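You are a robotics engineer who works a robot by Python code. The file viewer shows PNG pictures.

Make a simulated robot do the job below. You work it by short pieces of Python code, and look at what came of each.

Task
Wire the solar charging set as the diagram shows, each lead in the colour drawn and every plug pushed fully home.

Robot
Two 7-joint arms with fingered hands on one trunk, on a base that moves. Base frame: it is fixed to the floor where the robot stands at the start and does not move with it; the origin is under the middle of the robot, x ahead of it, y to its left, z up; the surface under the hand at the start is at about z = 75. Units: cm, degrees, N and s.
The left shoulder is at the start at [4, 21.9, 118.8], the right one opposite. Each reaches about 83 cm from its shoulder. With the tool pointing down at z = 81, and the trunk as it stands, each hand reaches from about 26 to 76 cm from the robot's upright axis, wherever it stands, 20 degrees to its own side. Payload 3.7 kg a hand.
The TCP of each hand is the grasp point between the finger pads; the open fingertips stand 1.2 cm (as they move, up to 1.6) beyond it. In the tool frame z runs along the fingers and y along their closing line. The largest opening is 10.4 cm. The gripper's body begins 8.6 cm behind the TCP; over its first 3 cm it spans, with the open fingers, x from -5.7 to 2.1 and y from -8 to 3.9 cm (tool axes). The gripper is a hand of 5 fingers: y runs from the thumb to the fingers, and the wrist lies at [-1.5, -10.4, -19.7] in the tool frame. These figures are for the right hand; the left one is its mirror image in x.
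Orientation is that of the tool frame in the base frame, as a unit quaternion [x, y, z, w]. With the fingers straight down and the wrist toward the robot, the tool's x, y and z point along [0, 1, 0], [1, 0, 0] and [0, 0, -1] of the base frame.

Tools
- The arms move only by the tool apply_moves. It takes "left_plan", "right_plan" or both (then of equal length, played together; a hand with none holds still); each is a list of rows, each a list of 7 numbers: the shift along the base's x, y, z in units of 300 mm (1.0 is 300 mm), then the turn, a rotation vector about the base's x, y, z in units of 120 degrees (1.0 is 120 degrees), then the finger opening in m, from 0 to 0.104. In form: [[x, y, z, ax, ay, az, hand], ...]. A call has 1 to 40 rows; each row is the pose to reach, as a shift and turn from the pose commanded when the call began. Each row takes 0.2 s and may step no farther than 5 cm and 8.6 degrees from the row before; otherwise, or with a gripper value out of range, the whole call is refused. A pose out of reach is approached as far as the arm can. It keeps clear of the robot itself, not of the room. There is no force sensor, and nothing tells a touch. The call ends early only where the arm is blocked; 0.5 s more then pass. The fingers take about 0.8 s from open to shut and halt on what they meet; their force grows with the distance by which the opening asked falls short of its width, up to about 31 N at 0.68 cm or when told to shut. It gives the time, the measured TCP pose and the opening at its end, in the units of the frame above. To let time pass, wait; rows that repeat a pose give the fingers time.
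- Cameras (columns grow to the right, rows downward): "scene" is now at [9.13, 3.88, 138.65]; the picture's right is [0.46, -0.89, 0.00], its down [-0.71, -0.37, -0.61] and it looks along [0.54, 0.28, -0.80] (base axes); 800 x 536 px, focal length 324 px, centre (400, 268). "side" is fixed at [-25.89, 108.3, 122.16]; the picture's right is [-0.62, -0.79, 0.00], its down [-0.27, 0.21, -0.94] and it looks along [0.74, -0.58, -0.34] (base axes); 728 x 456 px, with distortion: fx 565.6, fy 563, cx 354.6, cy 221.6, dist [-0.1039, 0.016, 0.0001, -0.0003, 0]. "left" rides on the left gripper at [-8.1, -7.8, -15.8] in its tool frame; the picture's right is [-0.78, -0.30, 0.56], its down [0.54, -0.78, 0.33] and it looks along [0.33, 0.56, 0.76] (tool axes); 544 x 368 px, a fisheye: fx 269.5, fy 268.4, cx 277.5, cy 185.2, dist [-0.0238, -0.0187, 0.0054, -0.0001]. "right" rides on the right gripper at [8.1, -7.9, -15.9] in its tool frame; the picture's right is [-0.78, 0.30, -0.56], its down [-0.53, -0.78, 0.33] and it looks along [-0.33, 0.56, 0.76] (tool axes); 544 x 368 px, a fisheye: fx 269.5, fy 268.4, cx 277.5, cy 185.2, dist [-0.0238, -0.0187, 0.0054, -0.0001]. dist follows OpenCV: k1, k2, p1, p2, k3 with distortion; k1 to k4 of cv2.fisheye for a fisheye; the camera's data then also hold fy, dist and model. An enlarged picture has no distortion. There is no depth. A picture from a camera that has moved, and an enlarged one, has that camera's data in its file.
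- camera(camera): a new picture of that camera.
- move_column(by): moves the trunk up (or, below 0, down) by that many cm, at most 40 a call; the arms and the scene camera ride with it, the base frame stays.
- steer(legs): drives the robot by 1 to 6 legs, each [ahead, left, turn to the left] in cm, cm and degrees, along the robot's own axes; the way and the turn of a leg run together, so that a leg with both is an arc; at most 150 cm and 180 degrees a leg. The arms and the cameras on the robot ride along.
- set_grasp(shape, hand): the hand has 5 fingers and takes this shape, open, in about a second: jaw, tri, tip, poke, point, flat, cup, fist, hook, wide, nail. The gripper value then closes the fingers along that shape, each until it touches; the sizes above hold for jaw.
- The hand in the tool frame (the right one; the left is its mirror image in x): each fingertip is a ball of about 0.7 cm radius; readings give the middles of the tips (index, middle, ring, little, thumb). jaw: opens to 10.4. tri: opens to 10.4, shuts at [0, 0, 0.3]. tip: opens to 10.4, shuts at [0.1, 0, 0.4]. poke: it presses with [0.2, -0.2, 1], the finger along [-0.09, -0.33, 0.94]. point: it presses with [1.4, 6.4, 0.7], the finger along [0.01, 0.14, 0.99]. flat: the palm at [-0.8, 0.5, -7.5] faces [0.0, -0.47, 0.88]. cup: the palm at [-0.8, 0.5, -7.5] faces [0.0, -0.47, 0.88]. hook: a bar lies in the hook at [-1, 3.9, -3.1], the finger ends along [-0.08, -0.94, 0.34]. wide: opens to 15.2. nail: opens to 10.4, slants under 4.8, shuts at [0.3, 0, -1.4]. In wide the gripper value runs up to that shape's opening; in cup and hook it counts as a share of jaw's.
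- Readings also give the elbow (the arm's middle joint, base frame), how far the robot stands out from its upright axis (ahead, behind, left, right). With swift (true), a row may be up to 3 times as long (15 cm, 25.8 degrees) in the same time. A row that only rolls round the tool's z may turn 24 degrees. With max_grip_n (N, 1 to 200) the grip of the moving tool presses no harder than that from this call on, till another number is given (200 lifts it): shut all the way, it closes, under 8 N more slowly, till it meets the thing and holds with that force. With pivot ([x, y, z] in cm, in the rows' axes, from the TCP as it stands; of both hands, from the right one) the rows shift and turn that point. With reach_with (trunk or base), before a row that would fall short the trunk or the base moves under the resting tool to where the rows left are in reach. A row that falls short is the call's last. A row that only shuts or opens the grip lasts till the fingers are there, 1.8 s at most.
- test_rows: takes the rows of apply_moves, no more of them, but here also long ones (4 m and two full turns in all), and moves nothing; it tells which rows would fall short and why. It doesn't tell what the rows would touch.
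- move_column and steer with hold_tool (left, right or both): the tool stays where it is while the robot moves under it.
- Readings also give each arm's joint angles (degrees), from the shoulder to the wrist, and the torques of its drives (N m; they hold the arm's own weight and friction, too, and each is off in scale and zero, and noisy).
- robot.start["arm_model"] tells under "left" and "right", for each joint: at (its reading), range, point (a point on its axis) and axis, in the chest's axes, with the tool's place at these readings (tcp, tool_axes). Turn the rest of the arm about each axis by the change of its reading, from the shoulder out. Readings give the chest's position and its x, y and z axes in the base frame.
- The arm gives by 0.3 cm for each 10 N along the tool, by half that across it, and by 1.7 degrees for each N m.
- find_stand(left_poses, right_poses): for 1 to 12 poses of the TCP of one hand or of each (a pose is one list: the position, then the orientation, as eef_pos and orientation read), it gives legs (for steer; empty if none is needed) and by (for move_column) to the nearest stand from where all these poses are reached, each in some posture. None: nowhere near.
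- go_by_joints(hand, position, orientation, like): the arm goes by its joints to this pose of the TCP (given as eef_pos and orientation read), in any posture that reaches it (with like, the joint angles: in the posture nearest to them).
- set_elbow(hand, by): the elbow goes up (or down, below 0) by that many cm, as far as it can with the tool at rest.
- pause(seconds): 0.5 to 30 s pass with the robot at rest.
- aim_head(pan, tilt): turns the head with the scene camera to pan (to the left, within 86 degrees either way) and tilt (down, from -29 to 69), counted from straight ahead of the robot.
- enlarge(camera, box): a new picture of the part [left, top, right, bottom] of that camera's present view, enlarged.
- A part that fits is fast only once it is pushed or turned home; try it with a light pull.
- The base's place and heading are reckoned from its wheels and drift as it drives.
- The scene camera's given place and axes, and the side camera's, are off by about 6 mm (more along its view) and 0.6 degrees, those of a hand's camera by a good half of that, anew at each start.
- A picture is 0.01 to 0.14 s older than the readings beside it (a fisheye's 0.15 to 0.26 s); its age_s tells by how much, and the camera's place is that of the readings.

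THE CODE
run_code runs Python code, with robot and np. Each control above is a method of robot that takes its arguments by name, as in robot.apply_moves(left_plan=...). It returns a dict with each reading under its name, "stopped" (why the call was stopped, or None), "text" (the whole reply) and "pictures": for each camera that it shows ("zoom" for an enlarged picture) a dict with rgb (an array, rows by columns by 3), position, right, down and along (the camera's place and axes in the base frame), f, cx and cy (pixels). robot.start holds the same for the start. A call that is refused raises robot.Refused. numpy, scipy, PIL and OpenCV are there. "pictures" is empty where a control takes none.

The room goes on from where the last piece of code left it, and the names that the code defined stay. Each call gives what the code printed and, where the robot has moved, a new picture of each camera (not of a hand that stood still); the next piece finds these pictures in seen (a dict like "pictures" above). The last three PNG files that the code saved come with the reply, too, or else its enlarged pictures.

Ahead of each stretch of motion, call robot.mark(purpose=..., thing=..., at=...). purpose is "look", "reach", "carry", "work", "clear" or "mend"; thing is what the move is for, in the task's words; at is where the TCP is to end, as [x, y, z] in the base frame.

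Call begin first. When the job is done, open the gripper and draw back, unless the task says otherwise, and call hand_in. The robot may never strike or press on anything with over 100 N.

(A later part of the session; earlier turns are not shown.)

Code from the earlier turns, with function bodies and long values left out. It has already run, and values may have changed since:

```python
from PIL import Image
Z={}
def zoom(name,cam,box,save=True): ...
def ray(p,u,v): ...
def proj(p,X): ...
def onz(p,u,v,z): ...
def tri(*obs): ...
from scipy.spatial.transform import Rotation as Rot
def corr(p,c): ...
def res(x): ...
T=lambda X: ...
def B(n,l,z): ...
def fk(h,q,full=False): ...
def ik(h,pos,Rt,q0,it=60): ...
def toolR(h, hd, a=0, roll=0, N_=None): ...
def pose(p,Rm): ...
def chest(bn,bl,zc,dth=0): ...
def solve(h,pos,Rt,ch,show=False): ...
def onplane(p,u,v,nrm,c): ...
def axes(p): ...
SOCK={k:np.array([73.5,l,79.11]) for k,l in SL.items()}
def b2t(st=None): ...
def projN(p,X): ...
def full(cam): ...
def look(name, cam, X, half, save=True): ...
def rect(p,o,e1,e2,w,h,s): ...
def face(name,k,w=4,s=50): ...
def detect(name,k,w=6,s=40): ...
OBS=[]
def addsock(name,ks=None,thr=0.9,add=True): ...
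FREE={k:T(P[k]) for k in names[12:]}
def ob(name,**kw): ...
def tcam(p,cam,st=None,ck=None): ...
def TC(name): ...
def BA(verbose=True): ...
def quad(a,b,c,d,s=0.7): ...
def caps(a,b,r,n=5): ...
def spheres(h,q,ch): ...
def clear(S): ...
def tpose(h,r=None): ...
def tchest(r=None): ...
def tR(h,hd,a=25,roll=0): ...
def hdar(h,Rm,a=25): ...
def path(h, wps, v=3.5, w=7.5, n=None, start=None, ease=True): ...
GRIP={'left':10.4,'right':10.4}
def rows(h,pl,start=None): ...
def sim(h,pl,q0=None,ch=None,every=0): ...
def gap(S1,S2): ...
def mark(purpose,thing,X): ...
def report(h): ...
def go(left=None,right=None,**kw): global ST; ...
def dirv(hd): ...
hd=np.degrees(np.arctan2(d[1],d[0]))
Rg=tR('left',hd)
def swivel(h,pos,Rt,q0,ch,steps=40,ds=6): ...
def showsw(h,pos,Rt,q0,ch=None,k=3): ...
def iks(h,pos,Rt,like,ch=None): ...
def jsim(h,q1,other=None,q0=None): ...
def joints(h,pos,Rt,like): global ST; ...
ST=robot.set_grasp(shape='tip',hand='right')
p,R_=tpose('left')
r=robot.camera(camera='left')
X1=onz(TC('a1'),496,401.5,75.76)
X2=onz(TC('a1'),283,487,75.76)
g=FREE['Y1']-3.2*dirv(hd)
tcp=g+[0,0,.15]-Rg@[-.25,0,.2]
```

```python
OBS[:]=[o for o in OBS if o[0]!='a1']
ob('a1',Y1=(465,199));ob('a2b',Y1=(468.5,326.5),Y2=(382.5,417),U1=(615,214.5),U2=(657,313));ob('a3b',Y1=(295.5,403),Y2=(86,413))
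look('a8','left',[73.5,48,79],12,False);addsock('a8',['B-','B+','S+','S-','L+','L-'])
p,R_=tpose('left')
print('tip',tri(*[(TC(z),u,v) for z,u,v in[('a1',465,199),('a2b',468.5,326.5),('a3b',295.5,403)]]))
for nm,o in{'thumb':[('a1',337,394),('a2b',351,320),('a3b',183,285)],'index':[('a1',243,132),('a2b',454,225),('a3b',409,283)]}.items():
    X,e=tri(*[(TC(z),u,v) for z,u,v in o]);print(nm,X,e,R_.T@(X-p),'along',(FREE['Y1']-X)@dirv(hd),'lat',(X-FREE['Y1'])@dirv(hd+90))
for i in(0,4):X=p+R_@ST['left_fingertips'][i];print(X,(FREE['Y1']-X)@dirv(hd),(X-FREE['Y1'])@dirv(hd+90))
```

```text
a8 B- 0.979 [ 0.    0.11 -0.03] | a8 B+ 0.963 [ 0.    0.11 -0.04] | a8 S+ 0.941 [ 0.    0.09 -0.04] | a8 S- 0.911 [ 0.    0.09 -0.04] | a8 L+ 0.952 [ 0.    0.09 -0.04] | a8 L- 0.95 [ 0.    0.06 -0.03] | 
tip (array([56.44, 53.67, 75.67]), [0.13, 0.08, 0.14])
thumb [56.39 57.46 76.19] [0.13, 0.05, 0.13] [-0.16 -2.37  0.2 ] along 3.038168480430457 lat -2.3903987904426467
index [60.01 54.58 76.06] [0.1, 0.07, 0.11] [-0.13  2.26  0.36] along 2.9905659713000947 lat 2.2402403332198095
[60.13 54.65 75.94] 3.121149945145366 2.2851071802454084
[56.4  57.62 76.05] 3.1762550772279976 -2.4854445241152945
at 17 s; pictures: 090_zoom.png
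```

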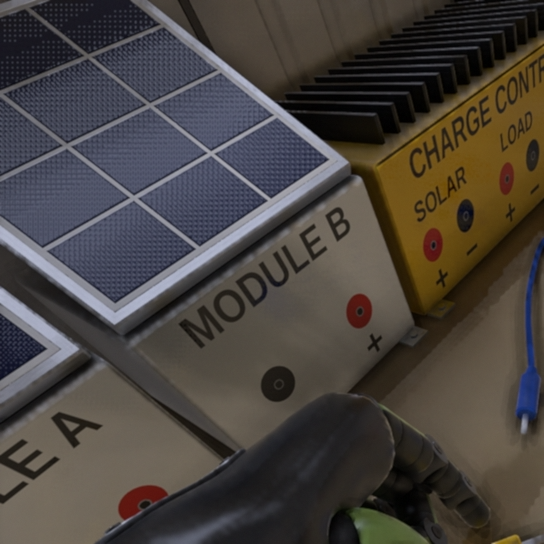

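```python
p,R_=tpose('left');p1=p+[0,0,-.2]-.08*dirv(hd)
go(left=[(p1,R_,3.2),(p1,R_,0)],max_grip_n=20)
look('a1b','left',g,4,False);look('a3c','right',g,5,False)
mark('carry','yellow lead plug',[70,63.3,79.3])
p,R_=tpose('left');go(left=path('left',[(p+[0,0,3],R_,0)],v=.9,ease=False))
look('a1c','left',g+[0,0,3],4,False);look('a3d','right',g+[0,0,3],5,False);look('a2d','scene',g+[0,0,3],6)
def tile(names_,fn,h=None):
    ims=[Z[n]['rgb'] for n in names_];H=max(i.shape[0] for i in ims)
    Image.fromarray(np.hstack([np.pad(i,((0,H-i.shape[0]),(0,0),(0,0))) for i in ims])).save(fn+'.png')
tile(['a1b','a1c'],'t1');tile(['a3c','a3d'],'t2')
```

```text
left t 18.6 tcp [58.41 56.36 76.39] hd,pitch (np.float64(-128.0), np.float64(0.2)) w 0.72 q [6.7, 47.3, -30.2, 106.4, 74.2, -52.1, -9.0] elbow [31. 85. 97.] tips [-0.24, 0.87, 0.42] [0.05, -1.13, 0.29] chest [ 22.59  40.28 118.87] {'stand': (46.3, 23), 'dev': (6.7, 10), 'wall': (21.7, 30), 'table': (2.6, 20)}
  miss [-0.04  0.11  0.27] [ 0.06 -0.22  0.03]
left t 19.9 tcp [58.61 56.28 79.21] hd,pitch (np.float64(-128.1), np.float64(0.1)) w 0.0 q [8.0, 49.2, -29.1, 110.6, 74.1, -54.4, -4.5] elbow [31. 86. 97.] tips [-0.33, 0.26, 0.44] [0.1, -0.5, 0.1] chest [ 22.62  40.3  118.87] {'stand': (45.6, 23), 'dev': (6.5, 10), 'wall': (21.0, 30), 'table': (5.4, 20)}
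  miss [ 0.2  -0.07 -0.18] [ 0.22  0.04 -0.11]
at 20 s; pictures: scene, left, side, a2d.png, t1.png, t2.png
```

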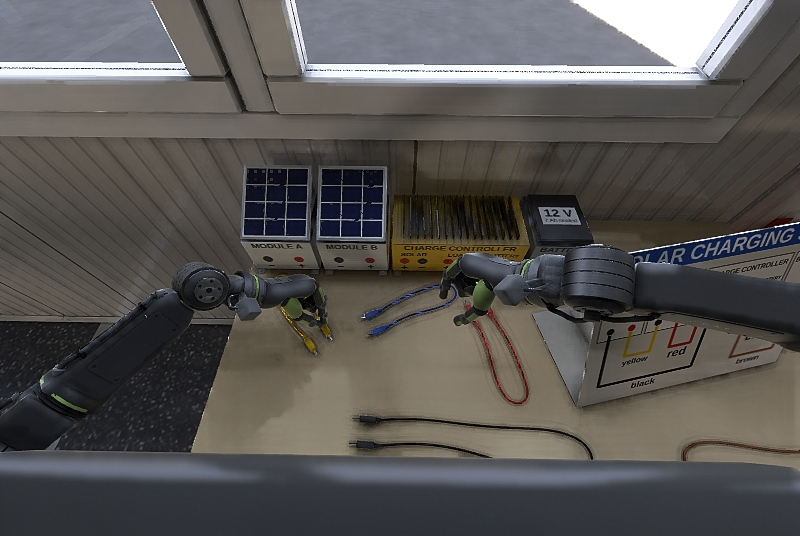

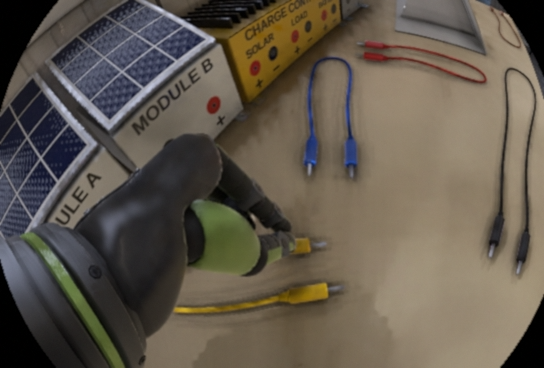

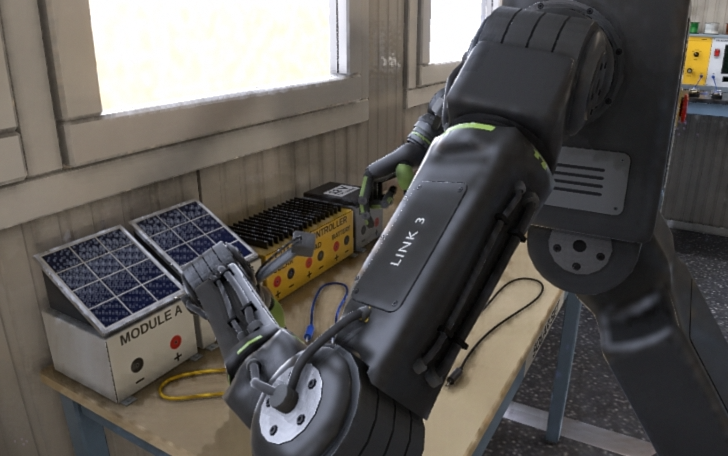

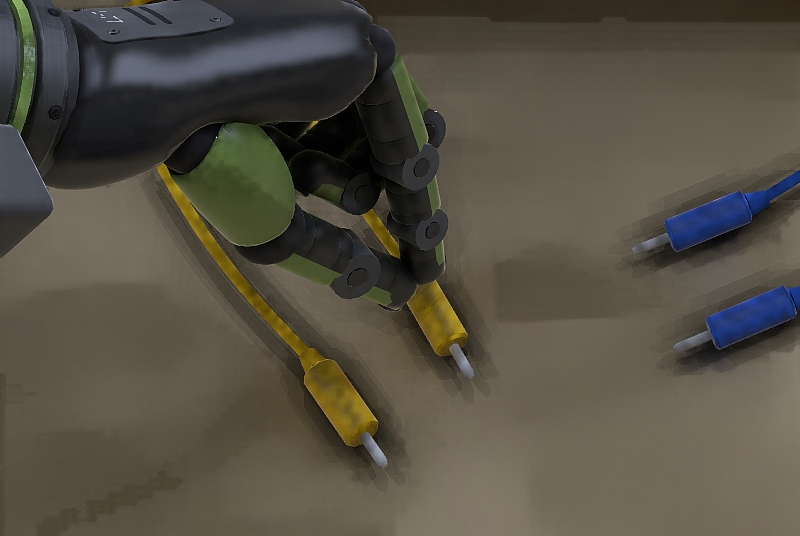

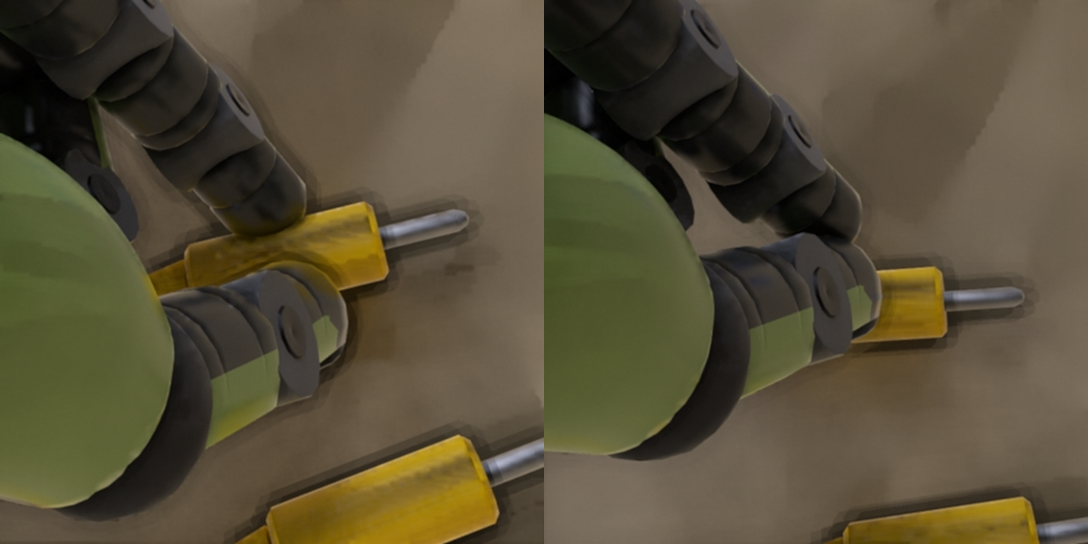

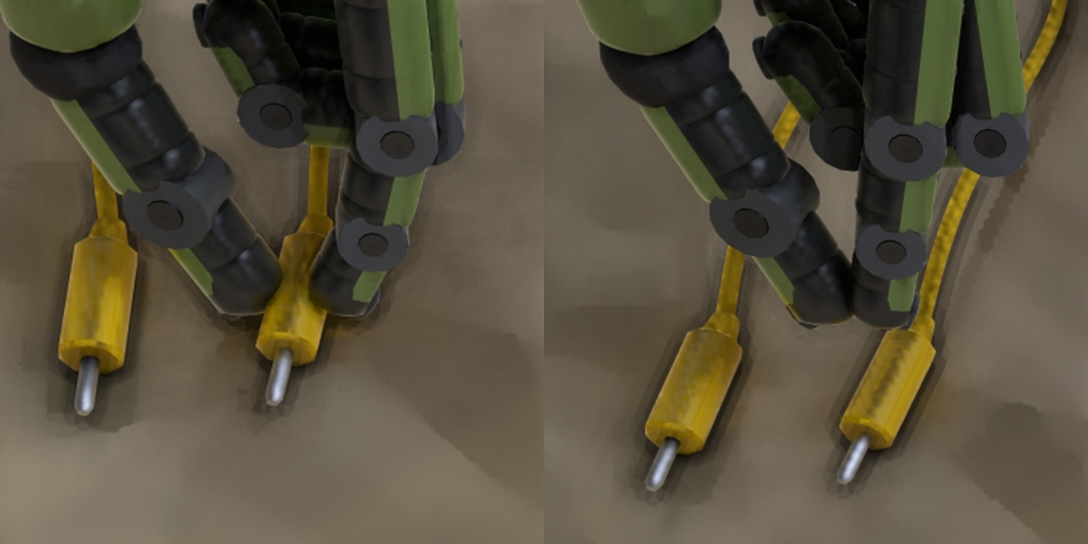

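```python
def plug(name,tip,back,z=75.76):
    a=onz(TC(name),*tip,z);b=onz(TC(name),*back,z);d=a-b
    print('plug',name,a,'len',np.linalg.norm(d).round(2),'hd',np.degrees(np.arctan2(d[1],d[0])).round(1));return a,float(np.degrees(np.arctan2(d[1],d[0])))
tp,hd=plug('a3d',(843-544,483),(926-544,315));plug('a1c',(1023-544,296),(944-544,299));plug('a2d',(471,377),(424,288));plug('a2d',(385,465),(305,352))
tp=(tp+onz(TC('a1c'),1023-544,296,75.76))/2
g=tp-3.1*dirv(hd);A=15;Rg=tR('left',hd,A)
mark('mend','yellow lead plug',g)
ST=robot.set_grasp(shape='nail',hand='left');GRIP['left']=10.4;report('left')
pl=path('left',[(g+[0,0,3],Rg,3.0),(g+[0,0,1.8],Rg,2.8)],n=8,ease=False)
pl=[(p,R_,w) for (p,R_,_),w in zip(pl,[8,6,4.8,4,3.4,3.0,2.8,2.8])]
go(left=pl);print(ST['left_fingertips'])
look('a1d','left',g,4);look('a3e','right',g+[0,0,1],5);look('a2e','scene',g,6)
```

```text
plug a3d [56.   54.07 75.76] len 5.28 hd -144.9
plug a1c [55.89 54.1  75.76] len 1.37 hd -146.9
plug a2d [55.86 54.03 75.76] len 3.85 hd -147.1
plug a2d [52.75 56.47 75.76] len 5.17 hd -139.1
left t 20.8 tcp [58.59 56.28 79.19] hd,pitch (np.float64(-128.1), np.float64(0.3)) w 9.24 q [7.9, 49.2, -29.1, 110.6, 74.1, -54.4, -4.6] elbow [31. 86. 97.] tips [-0.06, 5.52, 0.3] [-0.02, -5.6, 0.25] chest [ 22.61  40.3  118.87] {'stand': (45.6, 23), 'dev': (6.6, 10), 'wall': (21.1, 30), 'table': (5.4, 20)}
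left t 22.9 tcp [58.56 56.17 77.59] hd,pitch (np.float64(-144.8), np.float64(-10.2)) w 2.73 q [14.3, 47.3, -35.4, 108.4, 72.3, -59.7, -20.0] elbow [34. 85. 98.] tips [-0.3, 1.8, -1.55] [-0.24, -2.13, -1.56] chest [ 22.62  40.3  118.87] {'stand': (44.0, 7), 'dev': (6.6, 10), 'wall': (19.3, 30), 'table': (4.0, 20)}
  miss [0.07 0.31 0.03] [ 0.23 -0.14  0.08]
[[-0.3, 1.8, -1.55], [0.87, -0.42, -4.77], [2.48, -0.66, -5.65], [3.58, -0.78, -6.12], [-0.24, -2.13, -1.56]]
at 23 s; pictures: scene, left, side, a1d.png, a3e.png, a2e.png
```

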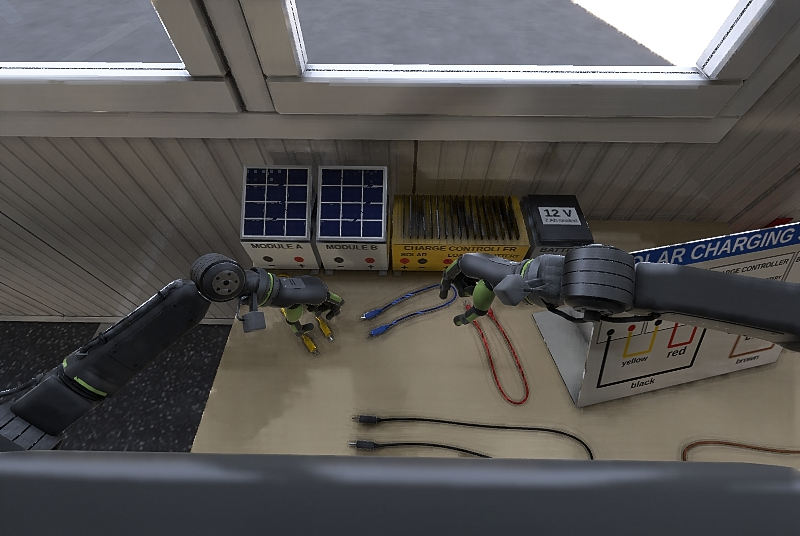

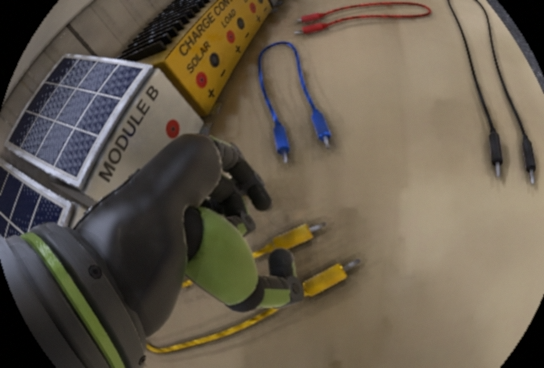

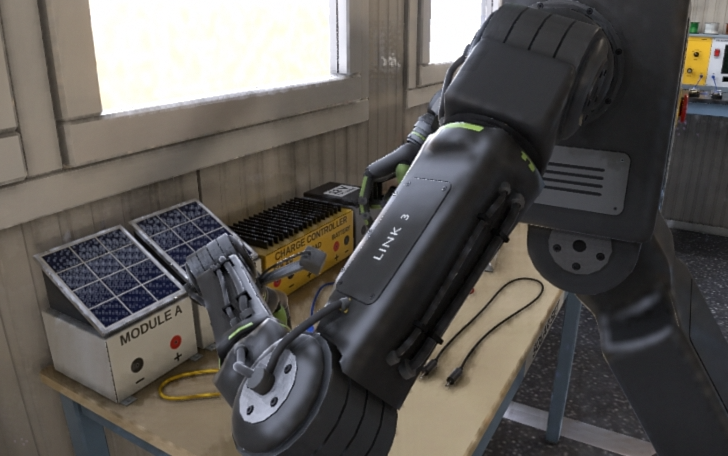

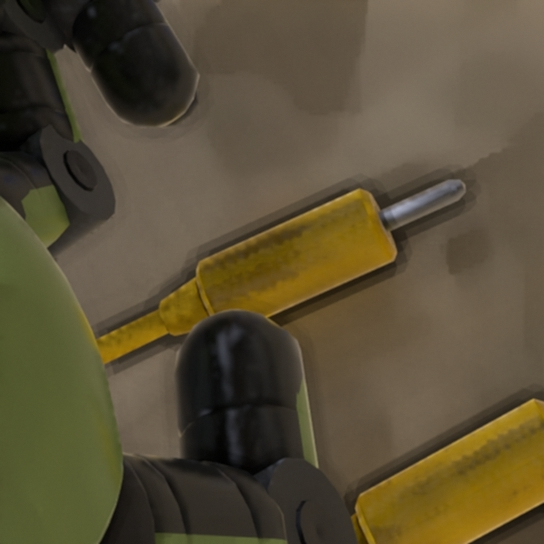

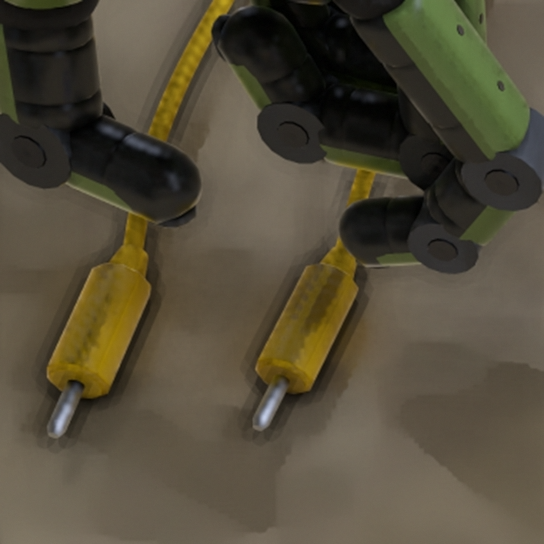

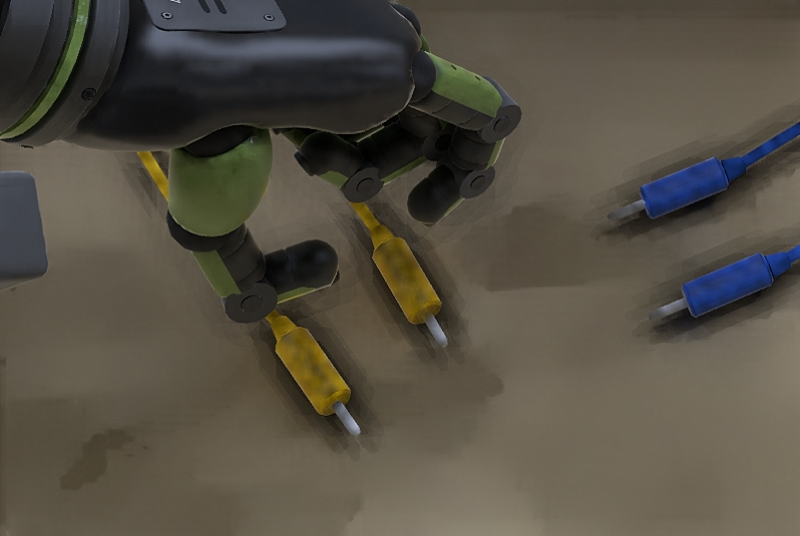

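```python
p,R_=tpose('left')
for nm,o in{'thumbIP':[('a1d',309,522),('a2e',251,304),('a3e',28,152)],'indexDIP':[('a2e',477,181),('a3e',440,248)],'thumb':[('a1d',238,372),('a2e',313,264),('a3e',163,185)],'index':[('a1d',143,72),('a2e',430,202),('a3e',372,230)],'indexPIP':[('a2e',504,121),('a3e',502,181)],'midDIP':[('a1d',80,168),('a2e',363,186),('a3e',290,136)],'thumbnail':[('a2e',337,277),('a3e',195,213)]}.items():
    X,e=tri(*[(TC(z),u,v) for z,u,v in o]);print(nm,X,e,R_.T@(X-p))
t1,h1=plug('a1d',(464,186),(165,319));t2,h2=plug('a2e',(358,433),(272,316));plug('a2e',(444,346),(375,230))
print('neighbour',(t2-t1)@dirv(h1),(t2-t1)@dirv(h1+90),(t2-3*dirv(h2)-t1)@dirv(h1+90))
z=zoom('n1','right',[120,95,185,160]);z['cam']='right';z['st']=1
```

```text
thumbIP [55.59 59.59 79.84] [0.06, 0.13, 0.11] [-1.01 -4.5  -2.05]
indexDIP [60.3  52.92 79.44] [0.11, 0.11] [-0.92  3.66 -1.68]
thumb [57.29 58.08 79.  ] [0.11, 0.09, 0.11] [-0.3  -2.29 -1.38]
index [59.65 54.4  79.2 ] [0.05, 0.15, 0.1] [-0.54  2.08 -1.53]
indexPIP [61.34 51.78 81.73] [0.1, 0.1] [-1.3   5.18 -3.95]
midDIP [59.43 56.33 80.57] [0.04, 0.05, 0.08] [ 0.01  0.37 -3.08]
thumbnail [57.28 57.3  78.65] [0.26, 0.26] [-0.65 -1.66 -0.93]
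plug a1d [55.68 54.21 75.76] len 5.14 hd -145.3
plug a2e [52.78 56.46 75.76] len 5.38 hd -138.2
plug a2e [55.82 54.05 75.76] len 5.16 hd -144.6
neighbour 1.1026111028095782 -3.5091917060562063 -3.8799175667326278
at 23 s; pictures: n1.png
```

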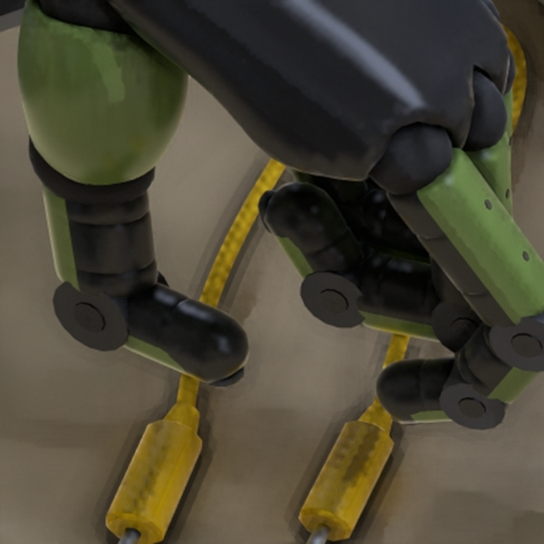

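```python
CMD={}
def setcmd(h,p,R_):
    Rm,t=b2t();CMD[h]=(Rm.T@(p-t),Rm.T@R_)
def cpose(h):
    Rm,t=b2t();return Rm@CMD[h][0]+t,Rm@CMD[h][1]
p,R_=tpose('left');setcmd('left',p-[.1,.2,.05],R_);p,R_=tpose('right');setcmd('right',p,R_)
LOG=[]
def go(left=None,right=None,quiet=False,**kw):
    global ST
    a={}
    for h,pl in(('left',left),('right',right)):
        if pl:a[h+'_plan']=rows(h,pl,cpose(h))
    ST=robot.apply_moves(**a,**kw);LOG.append(ST)
    if ST['stopped']:print('STOPPED',ST['stopped'],ST['text'][:400])
    for h,pl in(('left',left),('right',right)):
        if pl:
            GRIP[h]=pl[-1][2];p,R_=tpose(h)
            if ST['stopped']:setcmd(h,p,R_)
            else:setcmd(h,pl[-1][0],pl[-1][1])
            if not quiet:report(h)
            print('  miss',p-pl[-1][0],np.degrees(Rot.from_matrix(R_@pl[-1][1].T).as_rotvec()),'w',ST[h+'_width'])
    return ST
_path=path
def path(h,wps,start=None,**kw): return _path(h,wps,start=start or cpose(h),**kw)
def joints(h,pos,Rt,like):
    global ST
    Rm,t=b2t();ps=pose(Rm.T@(pos-t),Rm.T@Rt)
    ST=robot.go_by_joints(hand=h,position=ps[:3],orientation=ps[3:],like=[float(x) for x in like]);LOG.append(ST)
    if ST['stopped']:print('STOPPED',ST['stopped']);setcmd(h,*tpose(h))
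    else:setcmd(h,pos,Rt)
    report(h)
def hdar(h,Rm,a=15):
    x=Rm[:,0]*(1 if h=='right' else -1);d=x*np.cos(np.radians(a))+Rm[:,2]*np.sin(np.radians(a));return float(np.degrees(np.arctan2(d[1],d[0])).round(1)),float(np.degrees(np.arcsin(d[2])).round(1))
print(ST['right_eef_pos'],ST['right_orientation'])
hd=-138.5;t2=np.array([52.70,56.55,75.76]);g=t2-3.15*dirv(hd);Rg=tR('left',hd,15);side=dirv(hd+90)
IT=np.array([-.35,1.75,-1.53])   # index tip in the tool frame at an opening of 2.4
at=lambda s,hh:g+s*side+[0,0,hh]-Rg@IT
mark('mend','yellow lead plug',at(.8,.05))
go(left=path('left',[(at(1.5,2.6),Rg,2.5),(at(1.5,1.5),Rg,2.4)],v=.9))
print(ST['right_eef_pos'],ST['right_orientation'])
look('a1e','left',g,4.5);look('a3f','right',g+[0,0,1],5);look('a2f','scene',g,6)
```

```text
[41.11, 49.01, 90.96] [0.377, 0.901, 0.083, -0.197]
left t 25.0 tcp [54.77 58.85 75.81] hd,pitch (-138.4, 0.0) w 2.45 q [2.5, 54.3, -31.6, 113.7, 70.3, -50.2, -16.1] elbow [ 29.  88. 100.] tips [-0.24, 1.9, -1.37] [-0.22, -1.95, -1.56] chest [ 22.59  40.32 118.87] {'stand': (46.9, 7), 'dev': (10.4, 10), 'wall': (24.6, 30), 'table': (2.3, 20)}
  miss [-0.08  0.06  0.12] [0.01 0.01 0.07] w 2.45
[41.09, 49.02, 90.97] [0.377, 0.901, 0.083, -0.197]
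at 25 s; pictures: scene, left, side, a1e.png, a3f.png, a2f.png
```

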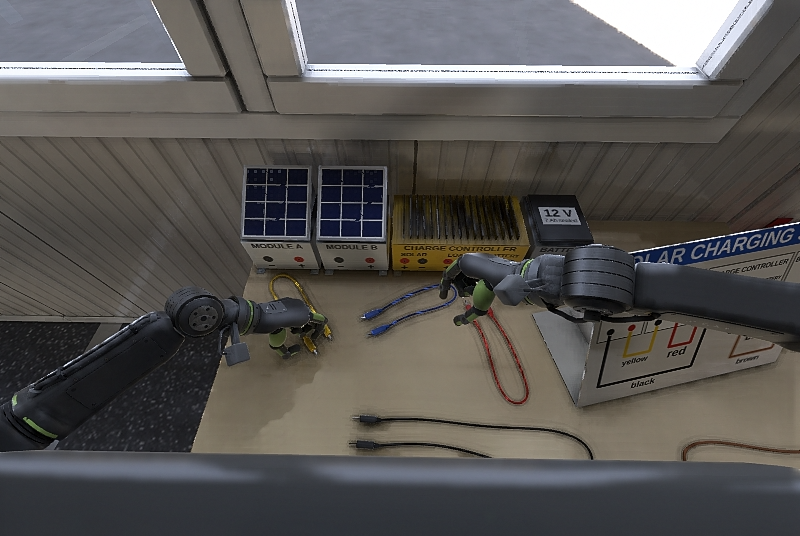

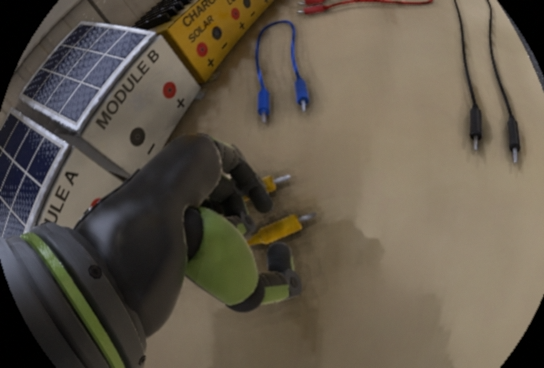

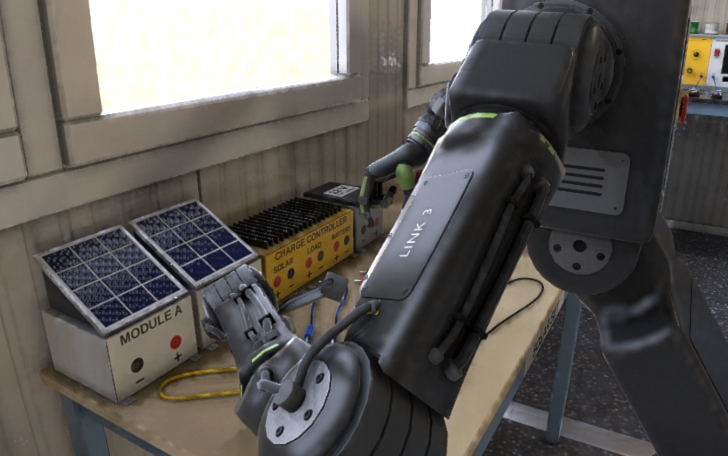

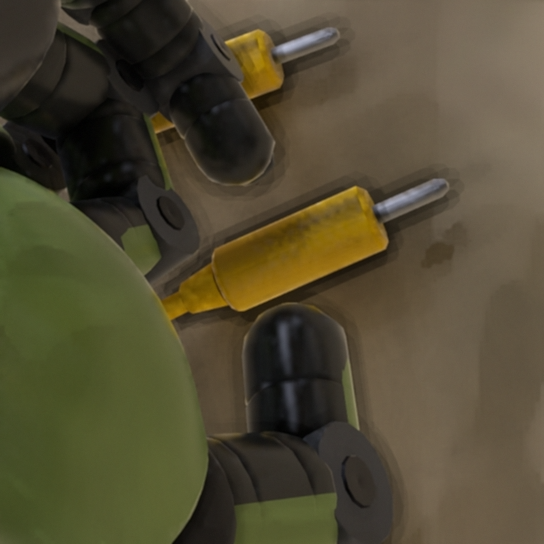

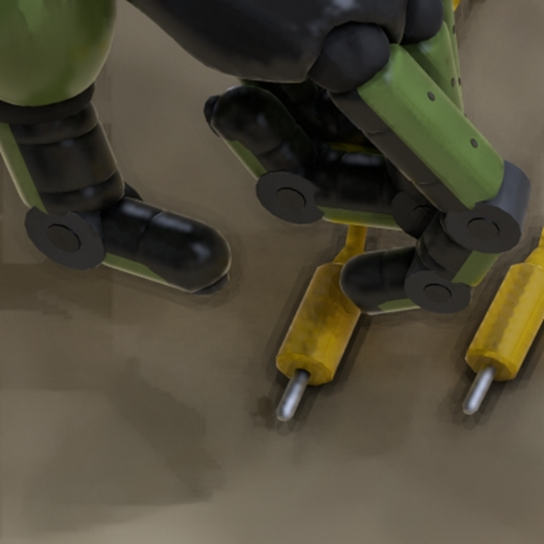

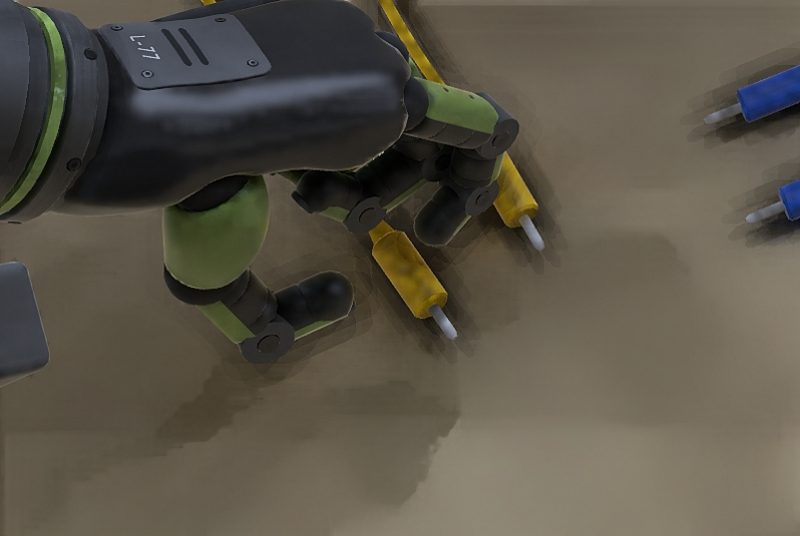

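```python
p,R_=tpose('left')
t2,e=tri(*[(TC(z),u,v) for z,u,v in[('a1e',447,185),('a2f',455,338),('a3f',283,418)]]);print(t2,e)
plug('a1e',(447,185),(186,301));plug('a2f',(455,338),(376,230))
t1,e=tri(*[(TC(z),u,v) for z,u,v in[('a1e',338,35),('a2f',542,249),('a3f',469,411)]]);print('nb',t1-t2,(t1-t2)@side)
for nm,o in{'thumb':[('a1e',294,352),('a2f',329,295),('a3f',196,256)],'index':[('a1e',232,143),('a2f',436,226),('a3f',371,284)],'indexDIP':[('a1e',222,53),('a2f',484,198),('a3f',436,292)]}.items():
    X,e=tri(*[(TC(z),u,v) for z,u,v in o]);print(nm,e,R_.T@(X-p),'back',((t2-X)@dirv(hd)).round(2),'lat',((X-t2)@side).round(2),'h',(X-t2)[2].round(2))
```

```text
[52.75 56.54 75.67] [0.17, 0.07, 0.18]
plug a1e [52.53 56.59 75.76] len 5.08 hd -139.3
plug a2f [52.72 56.44 75.76] len 4.94 hd -138.3
nb [ 3.13 -2.43 -0.06] 3.8995856764792416
thumb [0.15, 0.03, 0.18] [-0.36 -1.93 -1.56] back 3.1 lat -2.32 h 1.74
index [0.1, 0.06, 0.14] [-0.5   1.95 -1.45] back 2.95 lat 1.56 h 1.67
indexDIP [0.18, 0.11, 0.2] [-0.95  3.6  -1.7 ] back 2.57 lat 3.22 h 2.03
at 25 s; pictures: none, as the robot has not moved
```

```python
go(left=[(at(1.35,.9),Rg,2.4),(at(1.1,.45),Rg,2.4),(at(.8,.1),Rg,2.4),(at(.7,-.15),Rg,2.4)])
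look('a3g','right',g,4,False)
go(left=[(at(.7,-.15),Rg,0)],max_grip_n=5)
look('a1h','left',g,4,False);look('a3h','right',g,4,False);look('a2h','scene',g,6)
tile(['a3g','a3h','a1h'],'t1')
```

```text
left t 26.3 tcp [54.46 59.07 74.4 ] hd,pitch (-138.4, 0.1) w 2.44 q [1.2, 53.9, -32.1, 111.6, 70.9, -48.2, -18.9] elbow [29. 87. 99.] tips [-0.24, 1.9, -1.37] [-0.15, -1.99, -1.71] chest [ 22.63  40.36 118.79] {'stand': (47.6, 7), 'dev': (10.8, 10), 'wall': (25.3, 30), 'table': (0.7, 20)}
  miss [ 0.14 -0.31  0.36] [-0.1  -0.01  0.08] w 2.44
left t 27.1 tcp [54.49 59.07 74.39] hd,pitch (-138.4, -0.1) w 1.37 q [1.2, 53.9, -32.1, 111.6, 70.8, -48.2, -18.8] elbow [29. 87. 99.] tips [-0.46, 1.15, -1.43] [-0.34, -1.46, -1.58] chest [ 22.64  40.37 118.78] {'stand': (47.6, 7), 'dev': (10.8, 10), 'wall': (25.3, 30), 'table': (0.7, 20)}
  miss [ 0.17 -0.31  0.35] [ 0.03 -0.1   0.07] w 1.37
at 27 s; pictures: scene, left, side, a2h.png, t1.png
```

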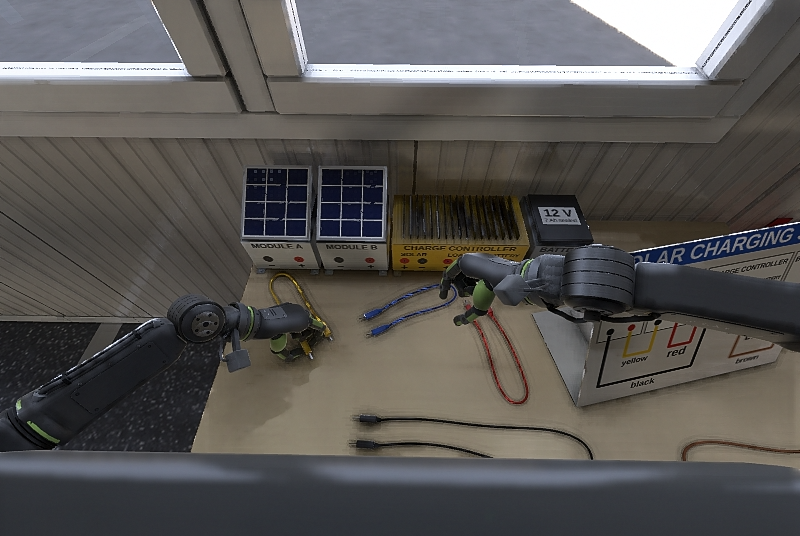

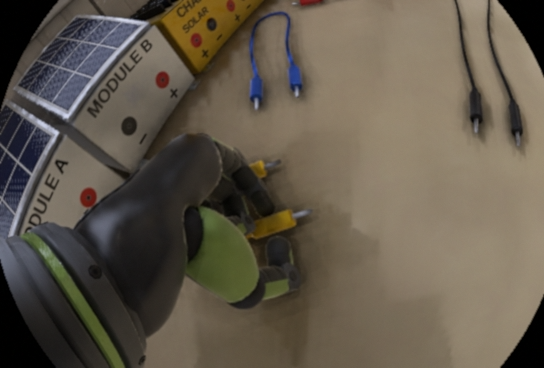

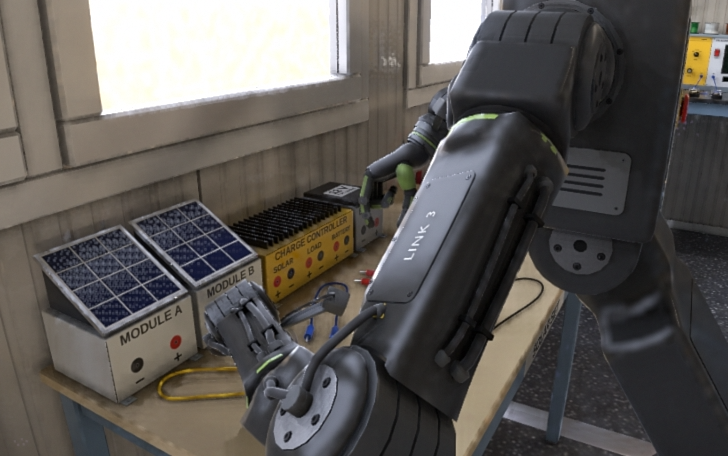

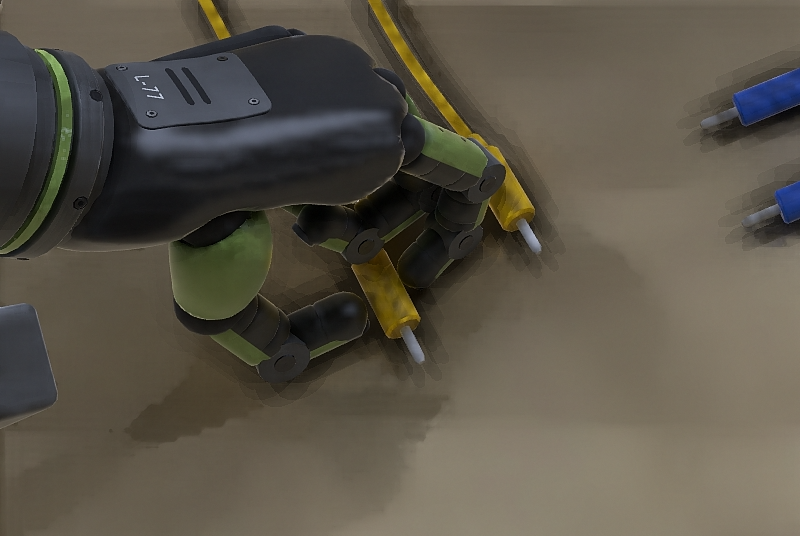

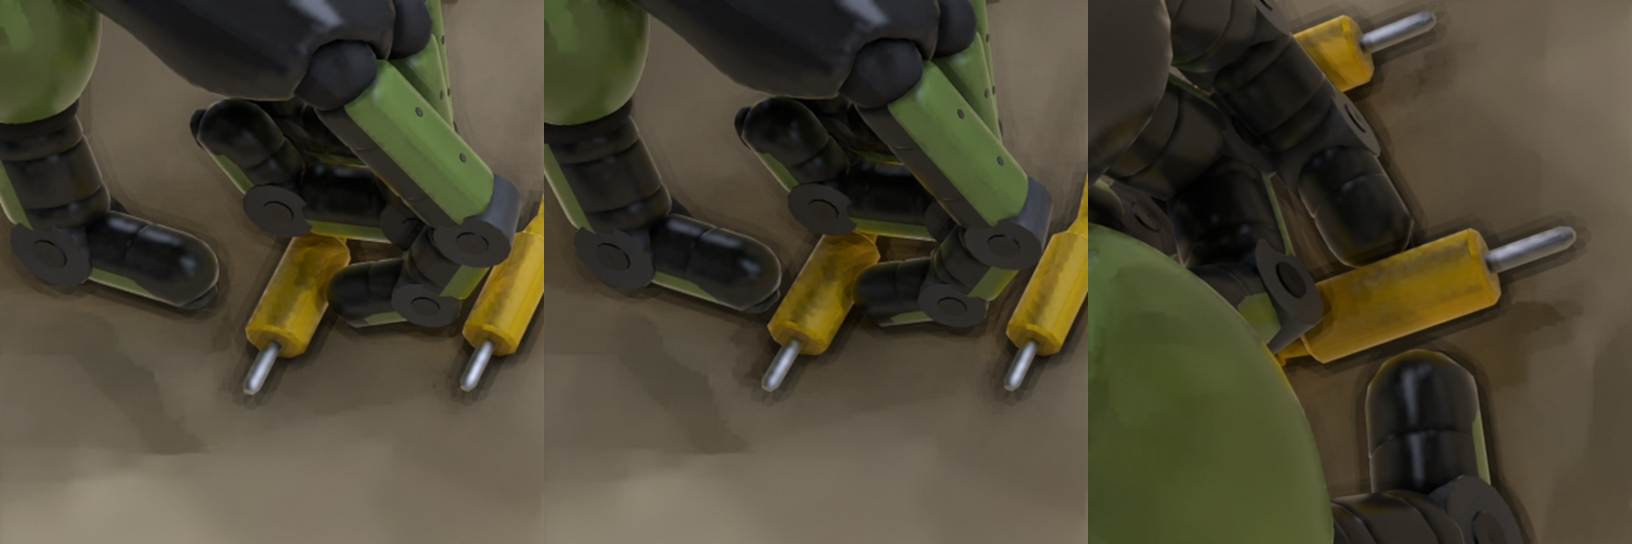

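```python
go(left=[(at(.9,.08),Rg,0),(at(.9,.08),Rg,0),(at(.9,.08),Rg,0)],max_grip_n=9)
look('a1i','left',g,4,False);look('a3i','right',g,4,False)
tile(['a3i','a1i'],'t1')
```

```text
left t 28.1 tcp [54.61 59.17 74.39] hd,pitch (-138.4, 0.0) w 0.7 q [1.5, 53.7, -32.2, 111.7, 70.6, -48.5, -18.5] elbow [29. 87. 99.] tips [-0.31, 1.04, -1.32] [-0.22, -1.25, -1.53] chest [ 22.66  40.39 118.78] {'stand': (47.5, 7), 'dev': (10.7, 10), 'wall': (25.1, 30), 'table': (0.8, 20)}
  miss [ 0.16 -0.06  0.12] [0.01 0.01 0.07] w 0.7
at 28 s; pictures: scene, left, side, t1.png
```

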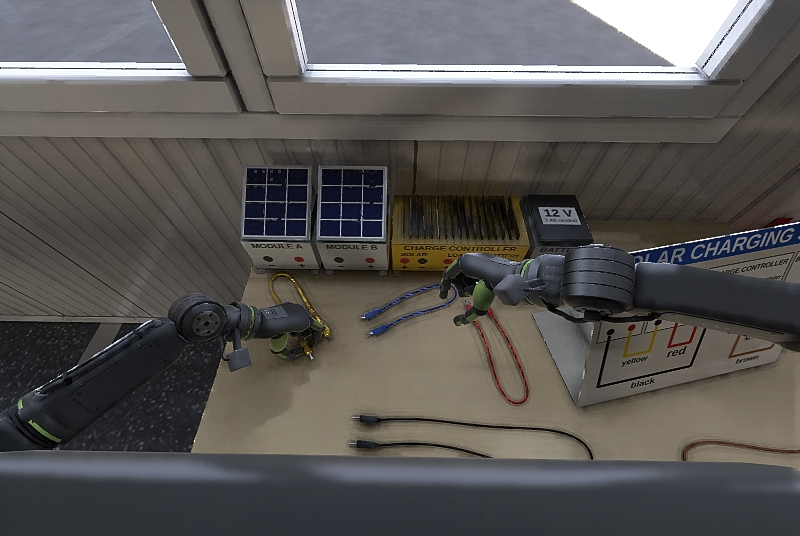

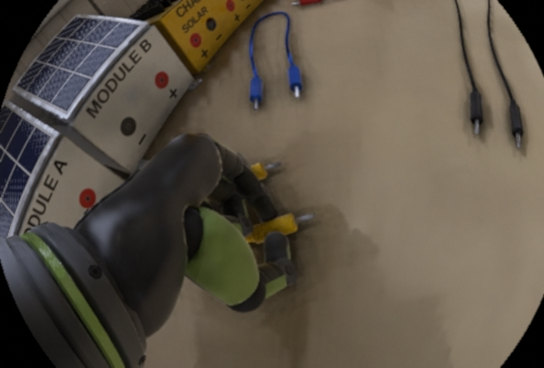

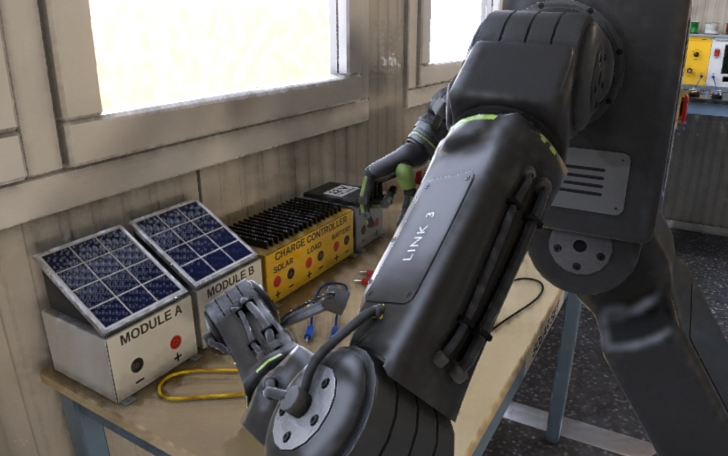

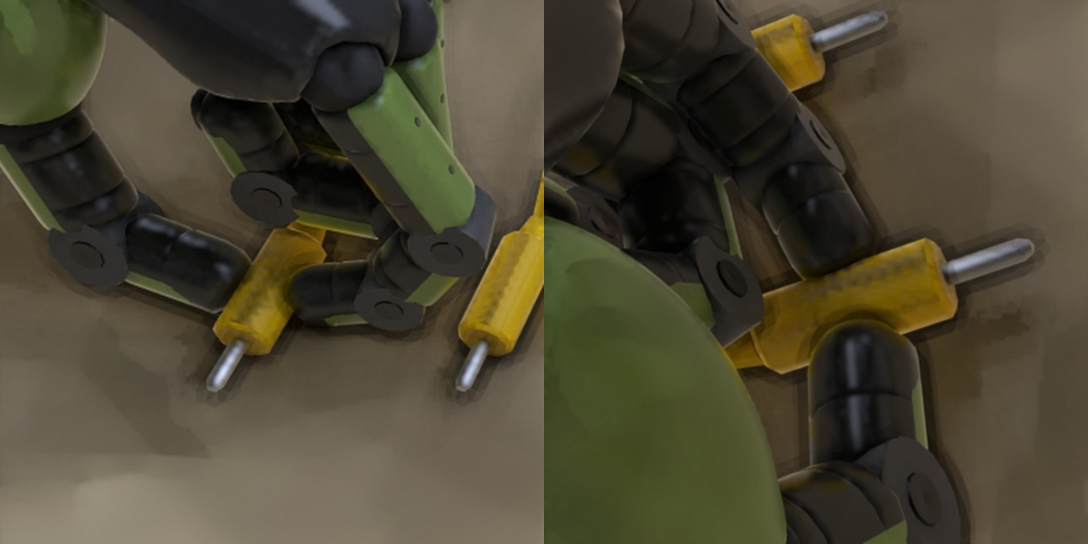

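```python
mark('carry','yellow lead plug',[70,54.3,78])
p,R_=cpose('left');go(left=[(p+[0,0,z],R_,0) for z in(.6,1.4,2.2,3.0,3.8)])
look('a1j','left',g+[0,0,3.8],4,False);look('a3j','right',g+[0,0,3.8],4,False);look('a2j','scene',g+[0,0,3.8],6)
tile(['a3j','a1j'],'t1')
```

```text
left t 29.5 tcp [54.35 59.07 77.95] hd,pitch (-138.4, 0.0) w 0.69 q [2.2, 57.1, -30.1, 117.3, 71.4, -51.0, -13.7] elbow [ 29.  88. 101.] tips [-0.31, 1.04, -1.32] [-0.29, -1.31, -1.51] chest [ 22.58  40.47 118.74] {'stand': (47.1, 7), 'dev': (10.8, 10), 'wall': (24.7, 30), 'table': (4.3, 20)}
  miss [-0.1  -0.17 -0.12] [0.01 0.01 0.07] w 0.69
at 29 s; pictures: scene, left, side, a2j.png, t1.png
```

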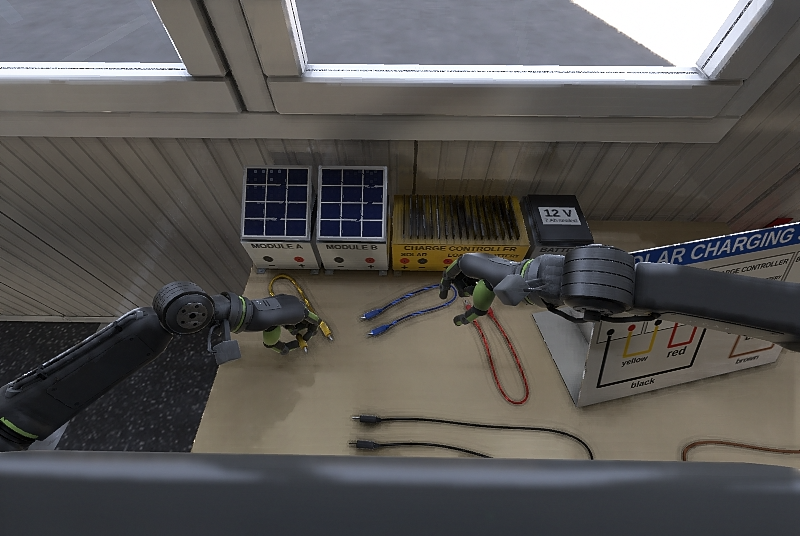

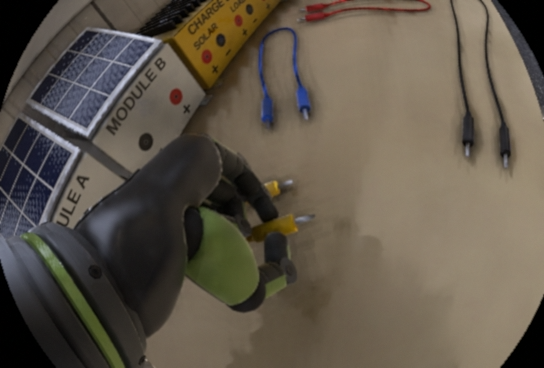

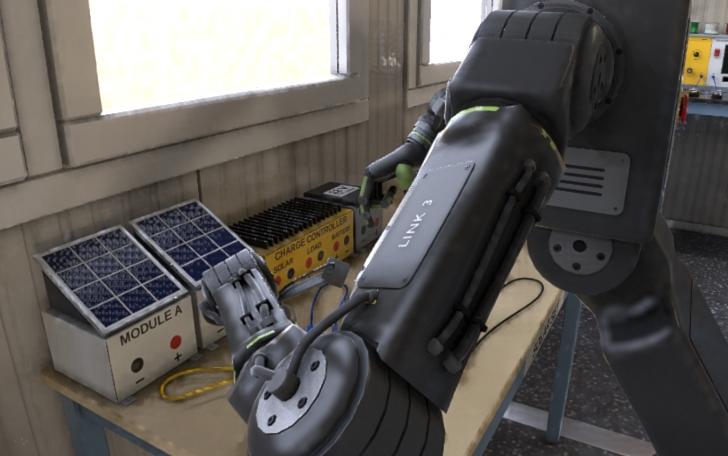

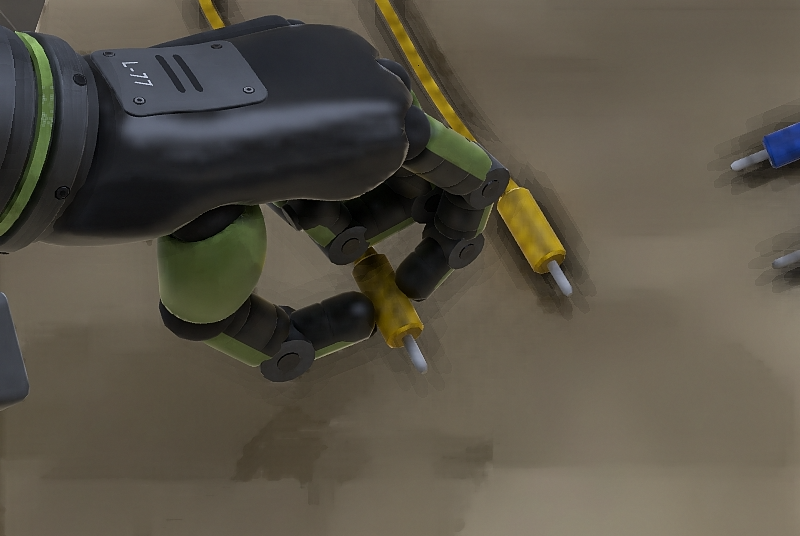

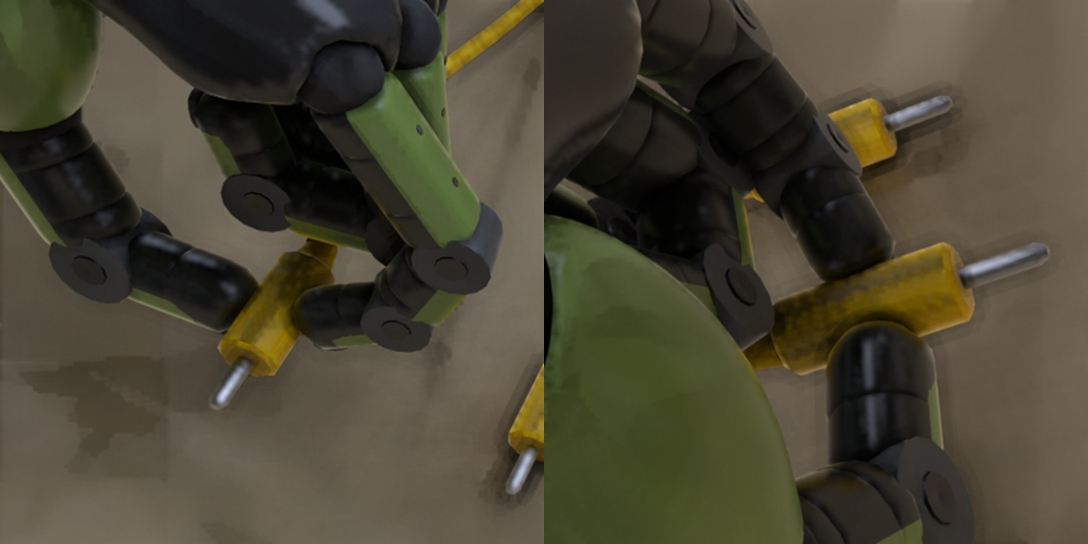

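```python
p,R_=tpose('left')
X,e=tri(*[(TC(z),u,v) for z,u,v in[('a1j',1048-544,250),('a2j',424,372),('a3j',214,406)]]);print(X,e,R_.T@(X-p))
X2,e=tri(*[(TC(z),u,v) for z,u,v in[('a1j',1048-544,250),('a2j',424,372)]]);print(X2,e,R_.T@(X2-p))
Y,e=tri(*[(TC(z),u,v) for z,u,v in[('a1j',962-544,276),('a2j',407,337),('a3j',247,361)]]);print(Y,e,R_.T@(Y-p),X-Y)
TIP=R_.T@(X-p)
def tipat(X,R_,tip=None): return np.array(X)-R_@(TIP if tip is None else tip)
for ro in(0,-12):
    Ri=tR('left',0,15,ro);pre=tipat(SOCK['B-']-[2,0,0],Ri)
    pl=path('left',[(p+[2,-1,3],tR('left',-110,15),0),(np.array([62,55,81.]),tR('left',-50,15,ro/2),0),(pre,Ri,0)],w=6.5)
    print(len(pl));q,Ss=sim('left',pl,every=6);print(gap(Ss[-1],spheres('right',ST['right_joint angles'],tchest())))
    print(robot.test_rows(left_plan=rows('left',pl+[(pre+[3.5,0,0],Ri,0)],cpose('left')))['text'])
```

```text
[51.9  57.45 79.16] [0.07, 0.07, 0.11] [-3.12 -0.42 -0.41]
[51.8  57.45 79.28] [0.0, 0.0] [-3.23 -0.48 -0.51]
[53.04 58.19 79.13] [0.06, 0.08, 0.1] [-1.82 -0.22 -0.74] [-1.14 -0.74  0.03]
24
left 0 True [  1.  57. -29. 119.  69. -50.  -9.] elbow [ 28.  88. 101.]
left 6 True [ -7.  44. -21. 131.  28. -63.  40.] elbow [25. 84. 95.]
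left 12 True [ -4.  18. -26. 129. -10. -87.  64.] elbow [26. 71. 88.]
left 18 True [   5.   -1.  -27.  112.  -37. -101.   85.] elbow [31. 61. 87.]
left 23 True [  14.  -12.  -22.   91.  -47. -106.  104.] elbow [36. 55. 89.]
{'stand': (26.3, 32, 23), 'dev': (4.0, 20, 23), 'wall': (8.9, 25, 23), 'table': (4.1, 20, 23)}
3.3
every row is in reach
left fingertips at the last pose, as now bent (base frame): [[47.8, 76.7, 79.2], [46.2, 74.7, 82.9], [44.6, 73.8, 83.2], [43.5, 73.3, 83.5], [48.5, 74.5, 79.4]]
24
left 0 True [  1.  57. -29. 119.  69. -50.  -9.] elbow [ 28.  88. 101.]
left 6 True [ -6.  44. -21. 131.  29. -64.  40.] elbow [26. 84. 96.]
left 12 True [ -1.  21. -25. 128.  -3. -90.  65.] elbow [28. 73. 89.]
left 18 True [   7.    2.  -25.  114.  -24. -104.   88.] elbow [32. 63. 88.]
left 23 True [  14.   -8.  -19.   97.  -32. -107.  106.] elbow [36. 57. 89.]
{'stand': (29.5, 32, 23), 'dev': (4.0, 20, 23), 'wall': (9.0, 25, 23), 'table': (3.4, 23, 23)}
7.2
every row is in reach
left fingertips at the last pose, as now bent (base frame): [[47.8, 76.7, 78.9], [45.9, 75.4, 82.9], [44.3, 74.6, 83.1], [43.2, 74.2, 83.4], [48.5, 74.6, 79.5]]
at 29 s; pictures: scene, side
```

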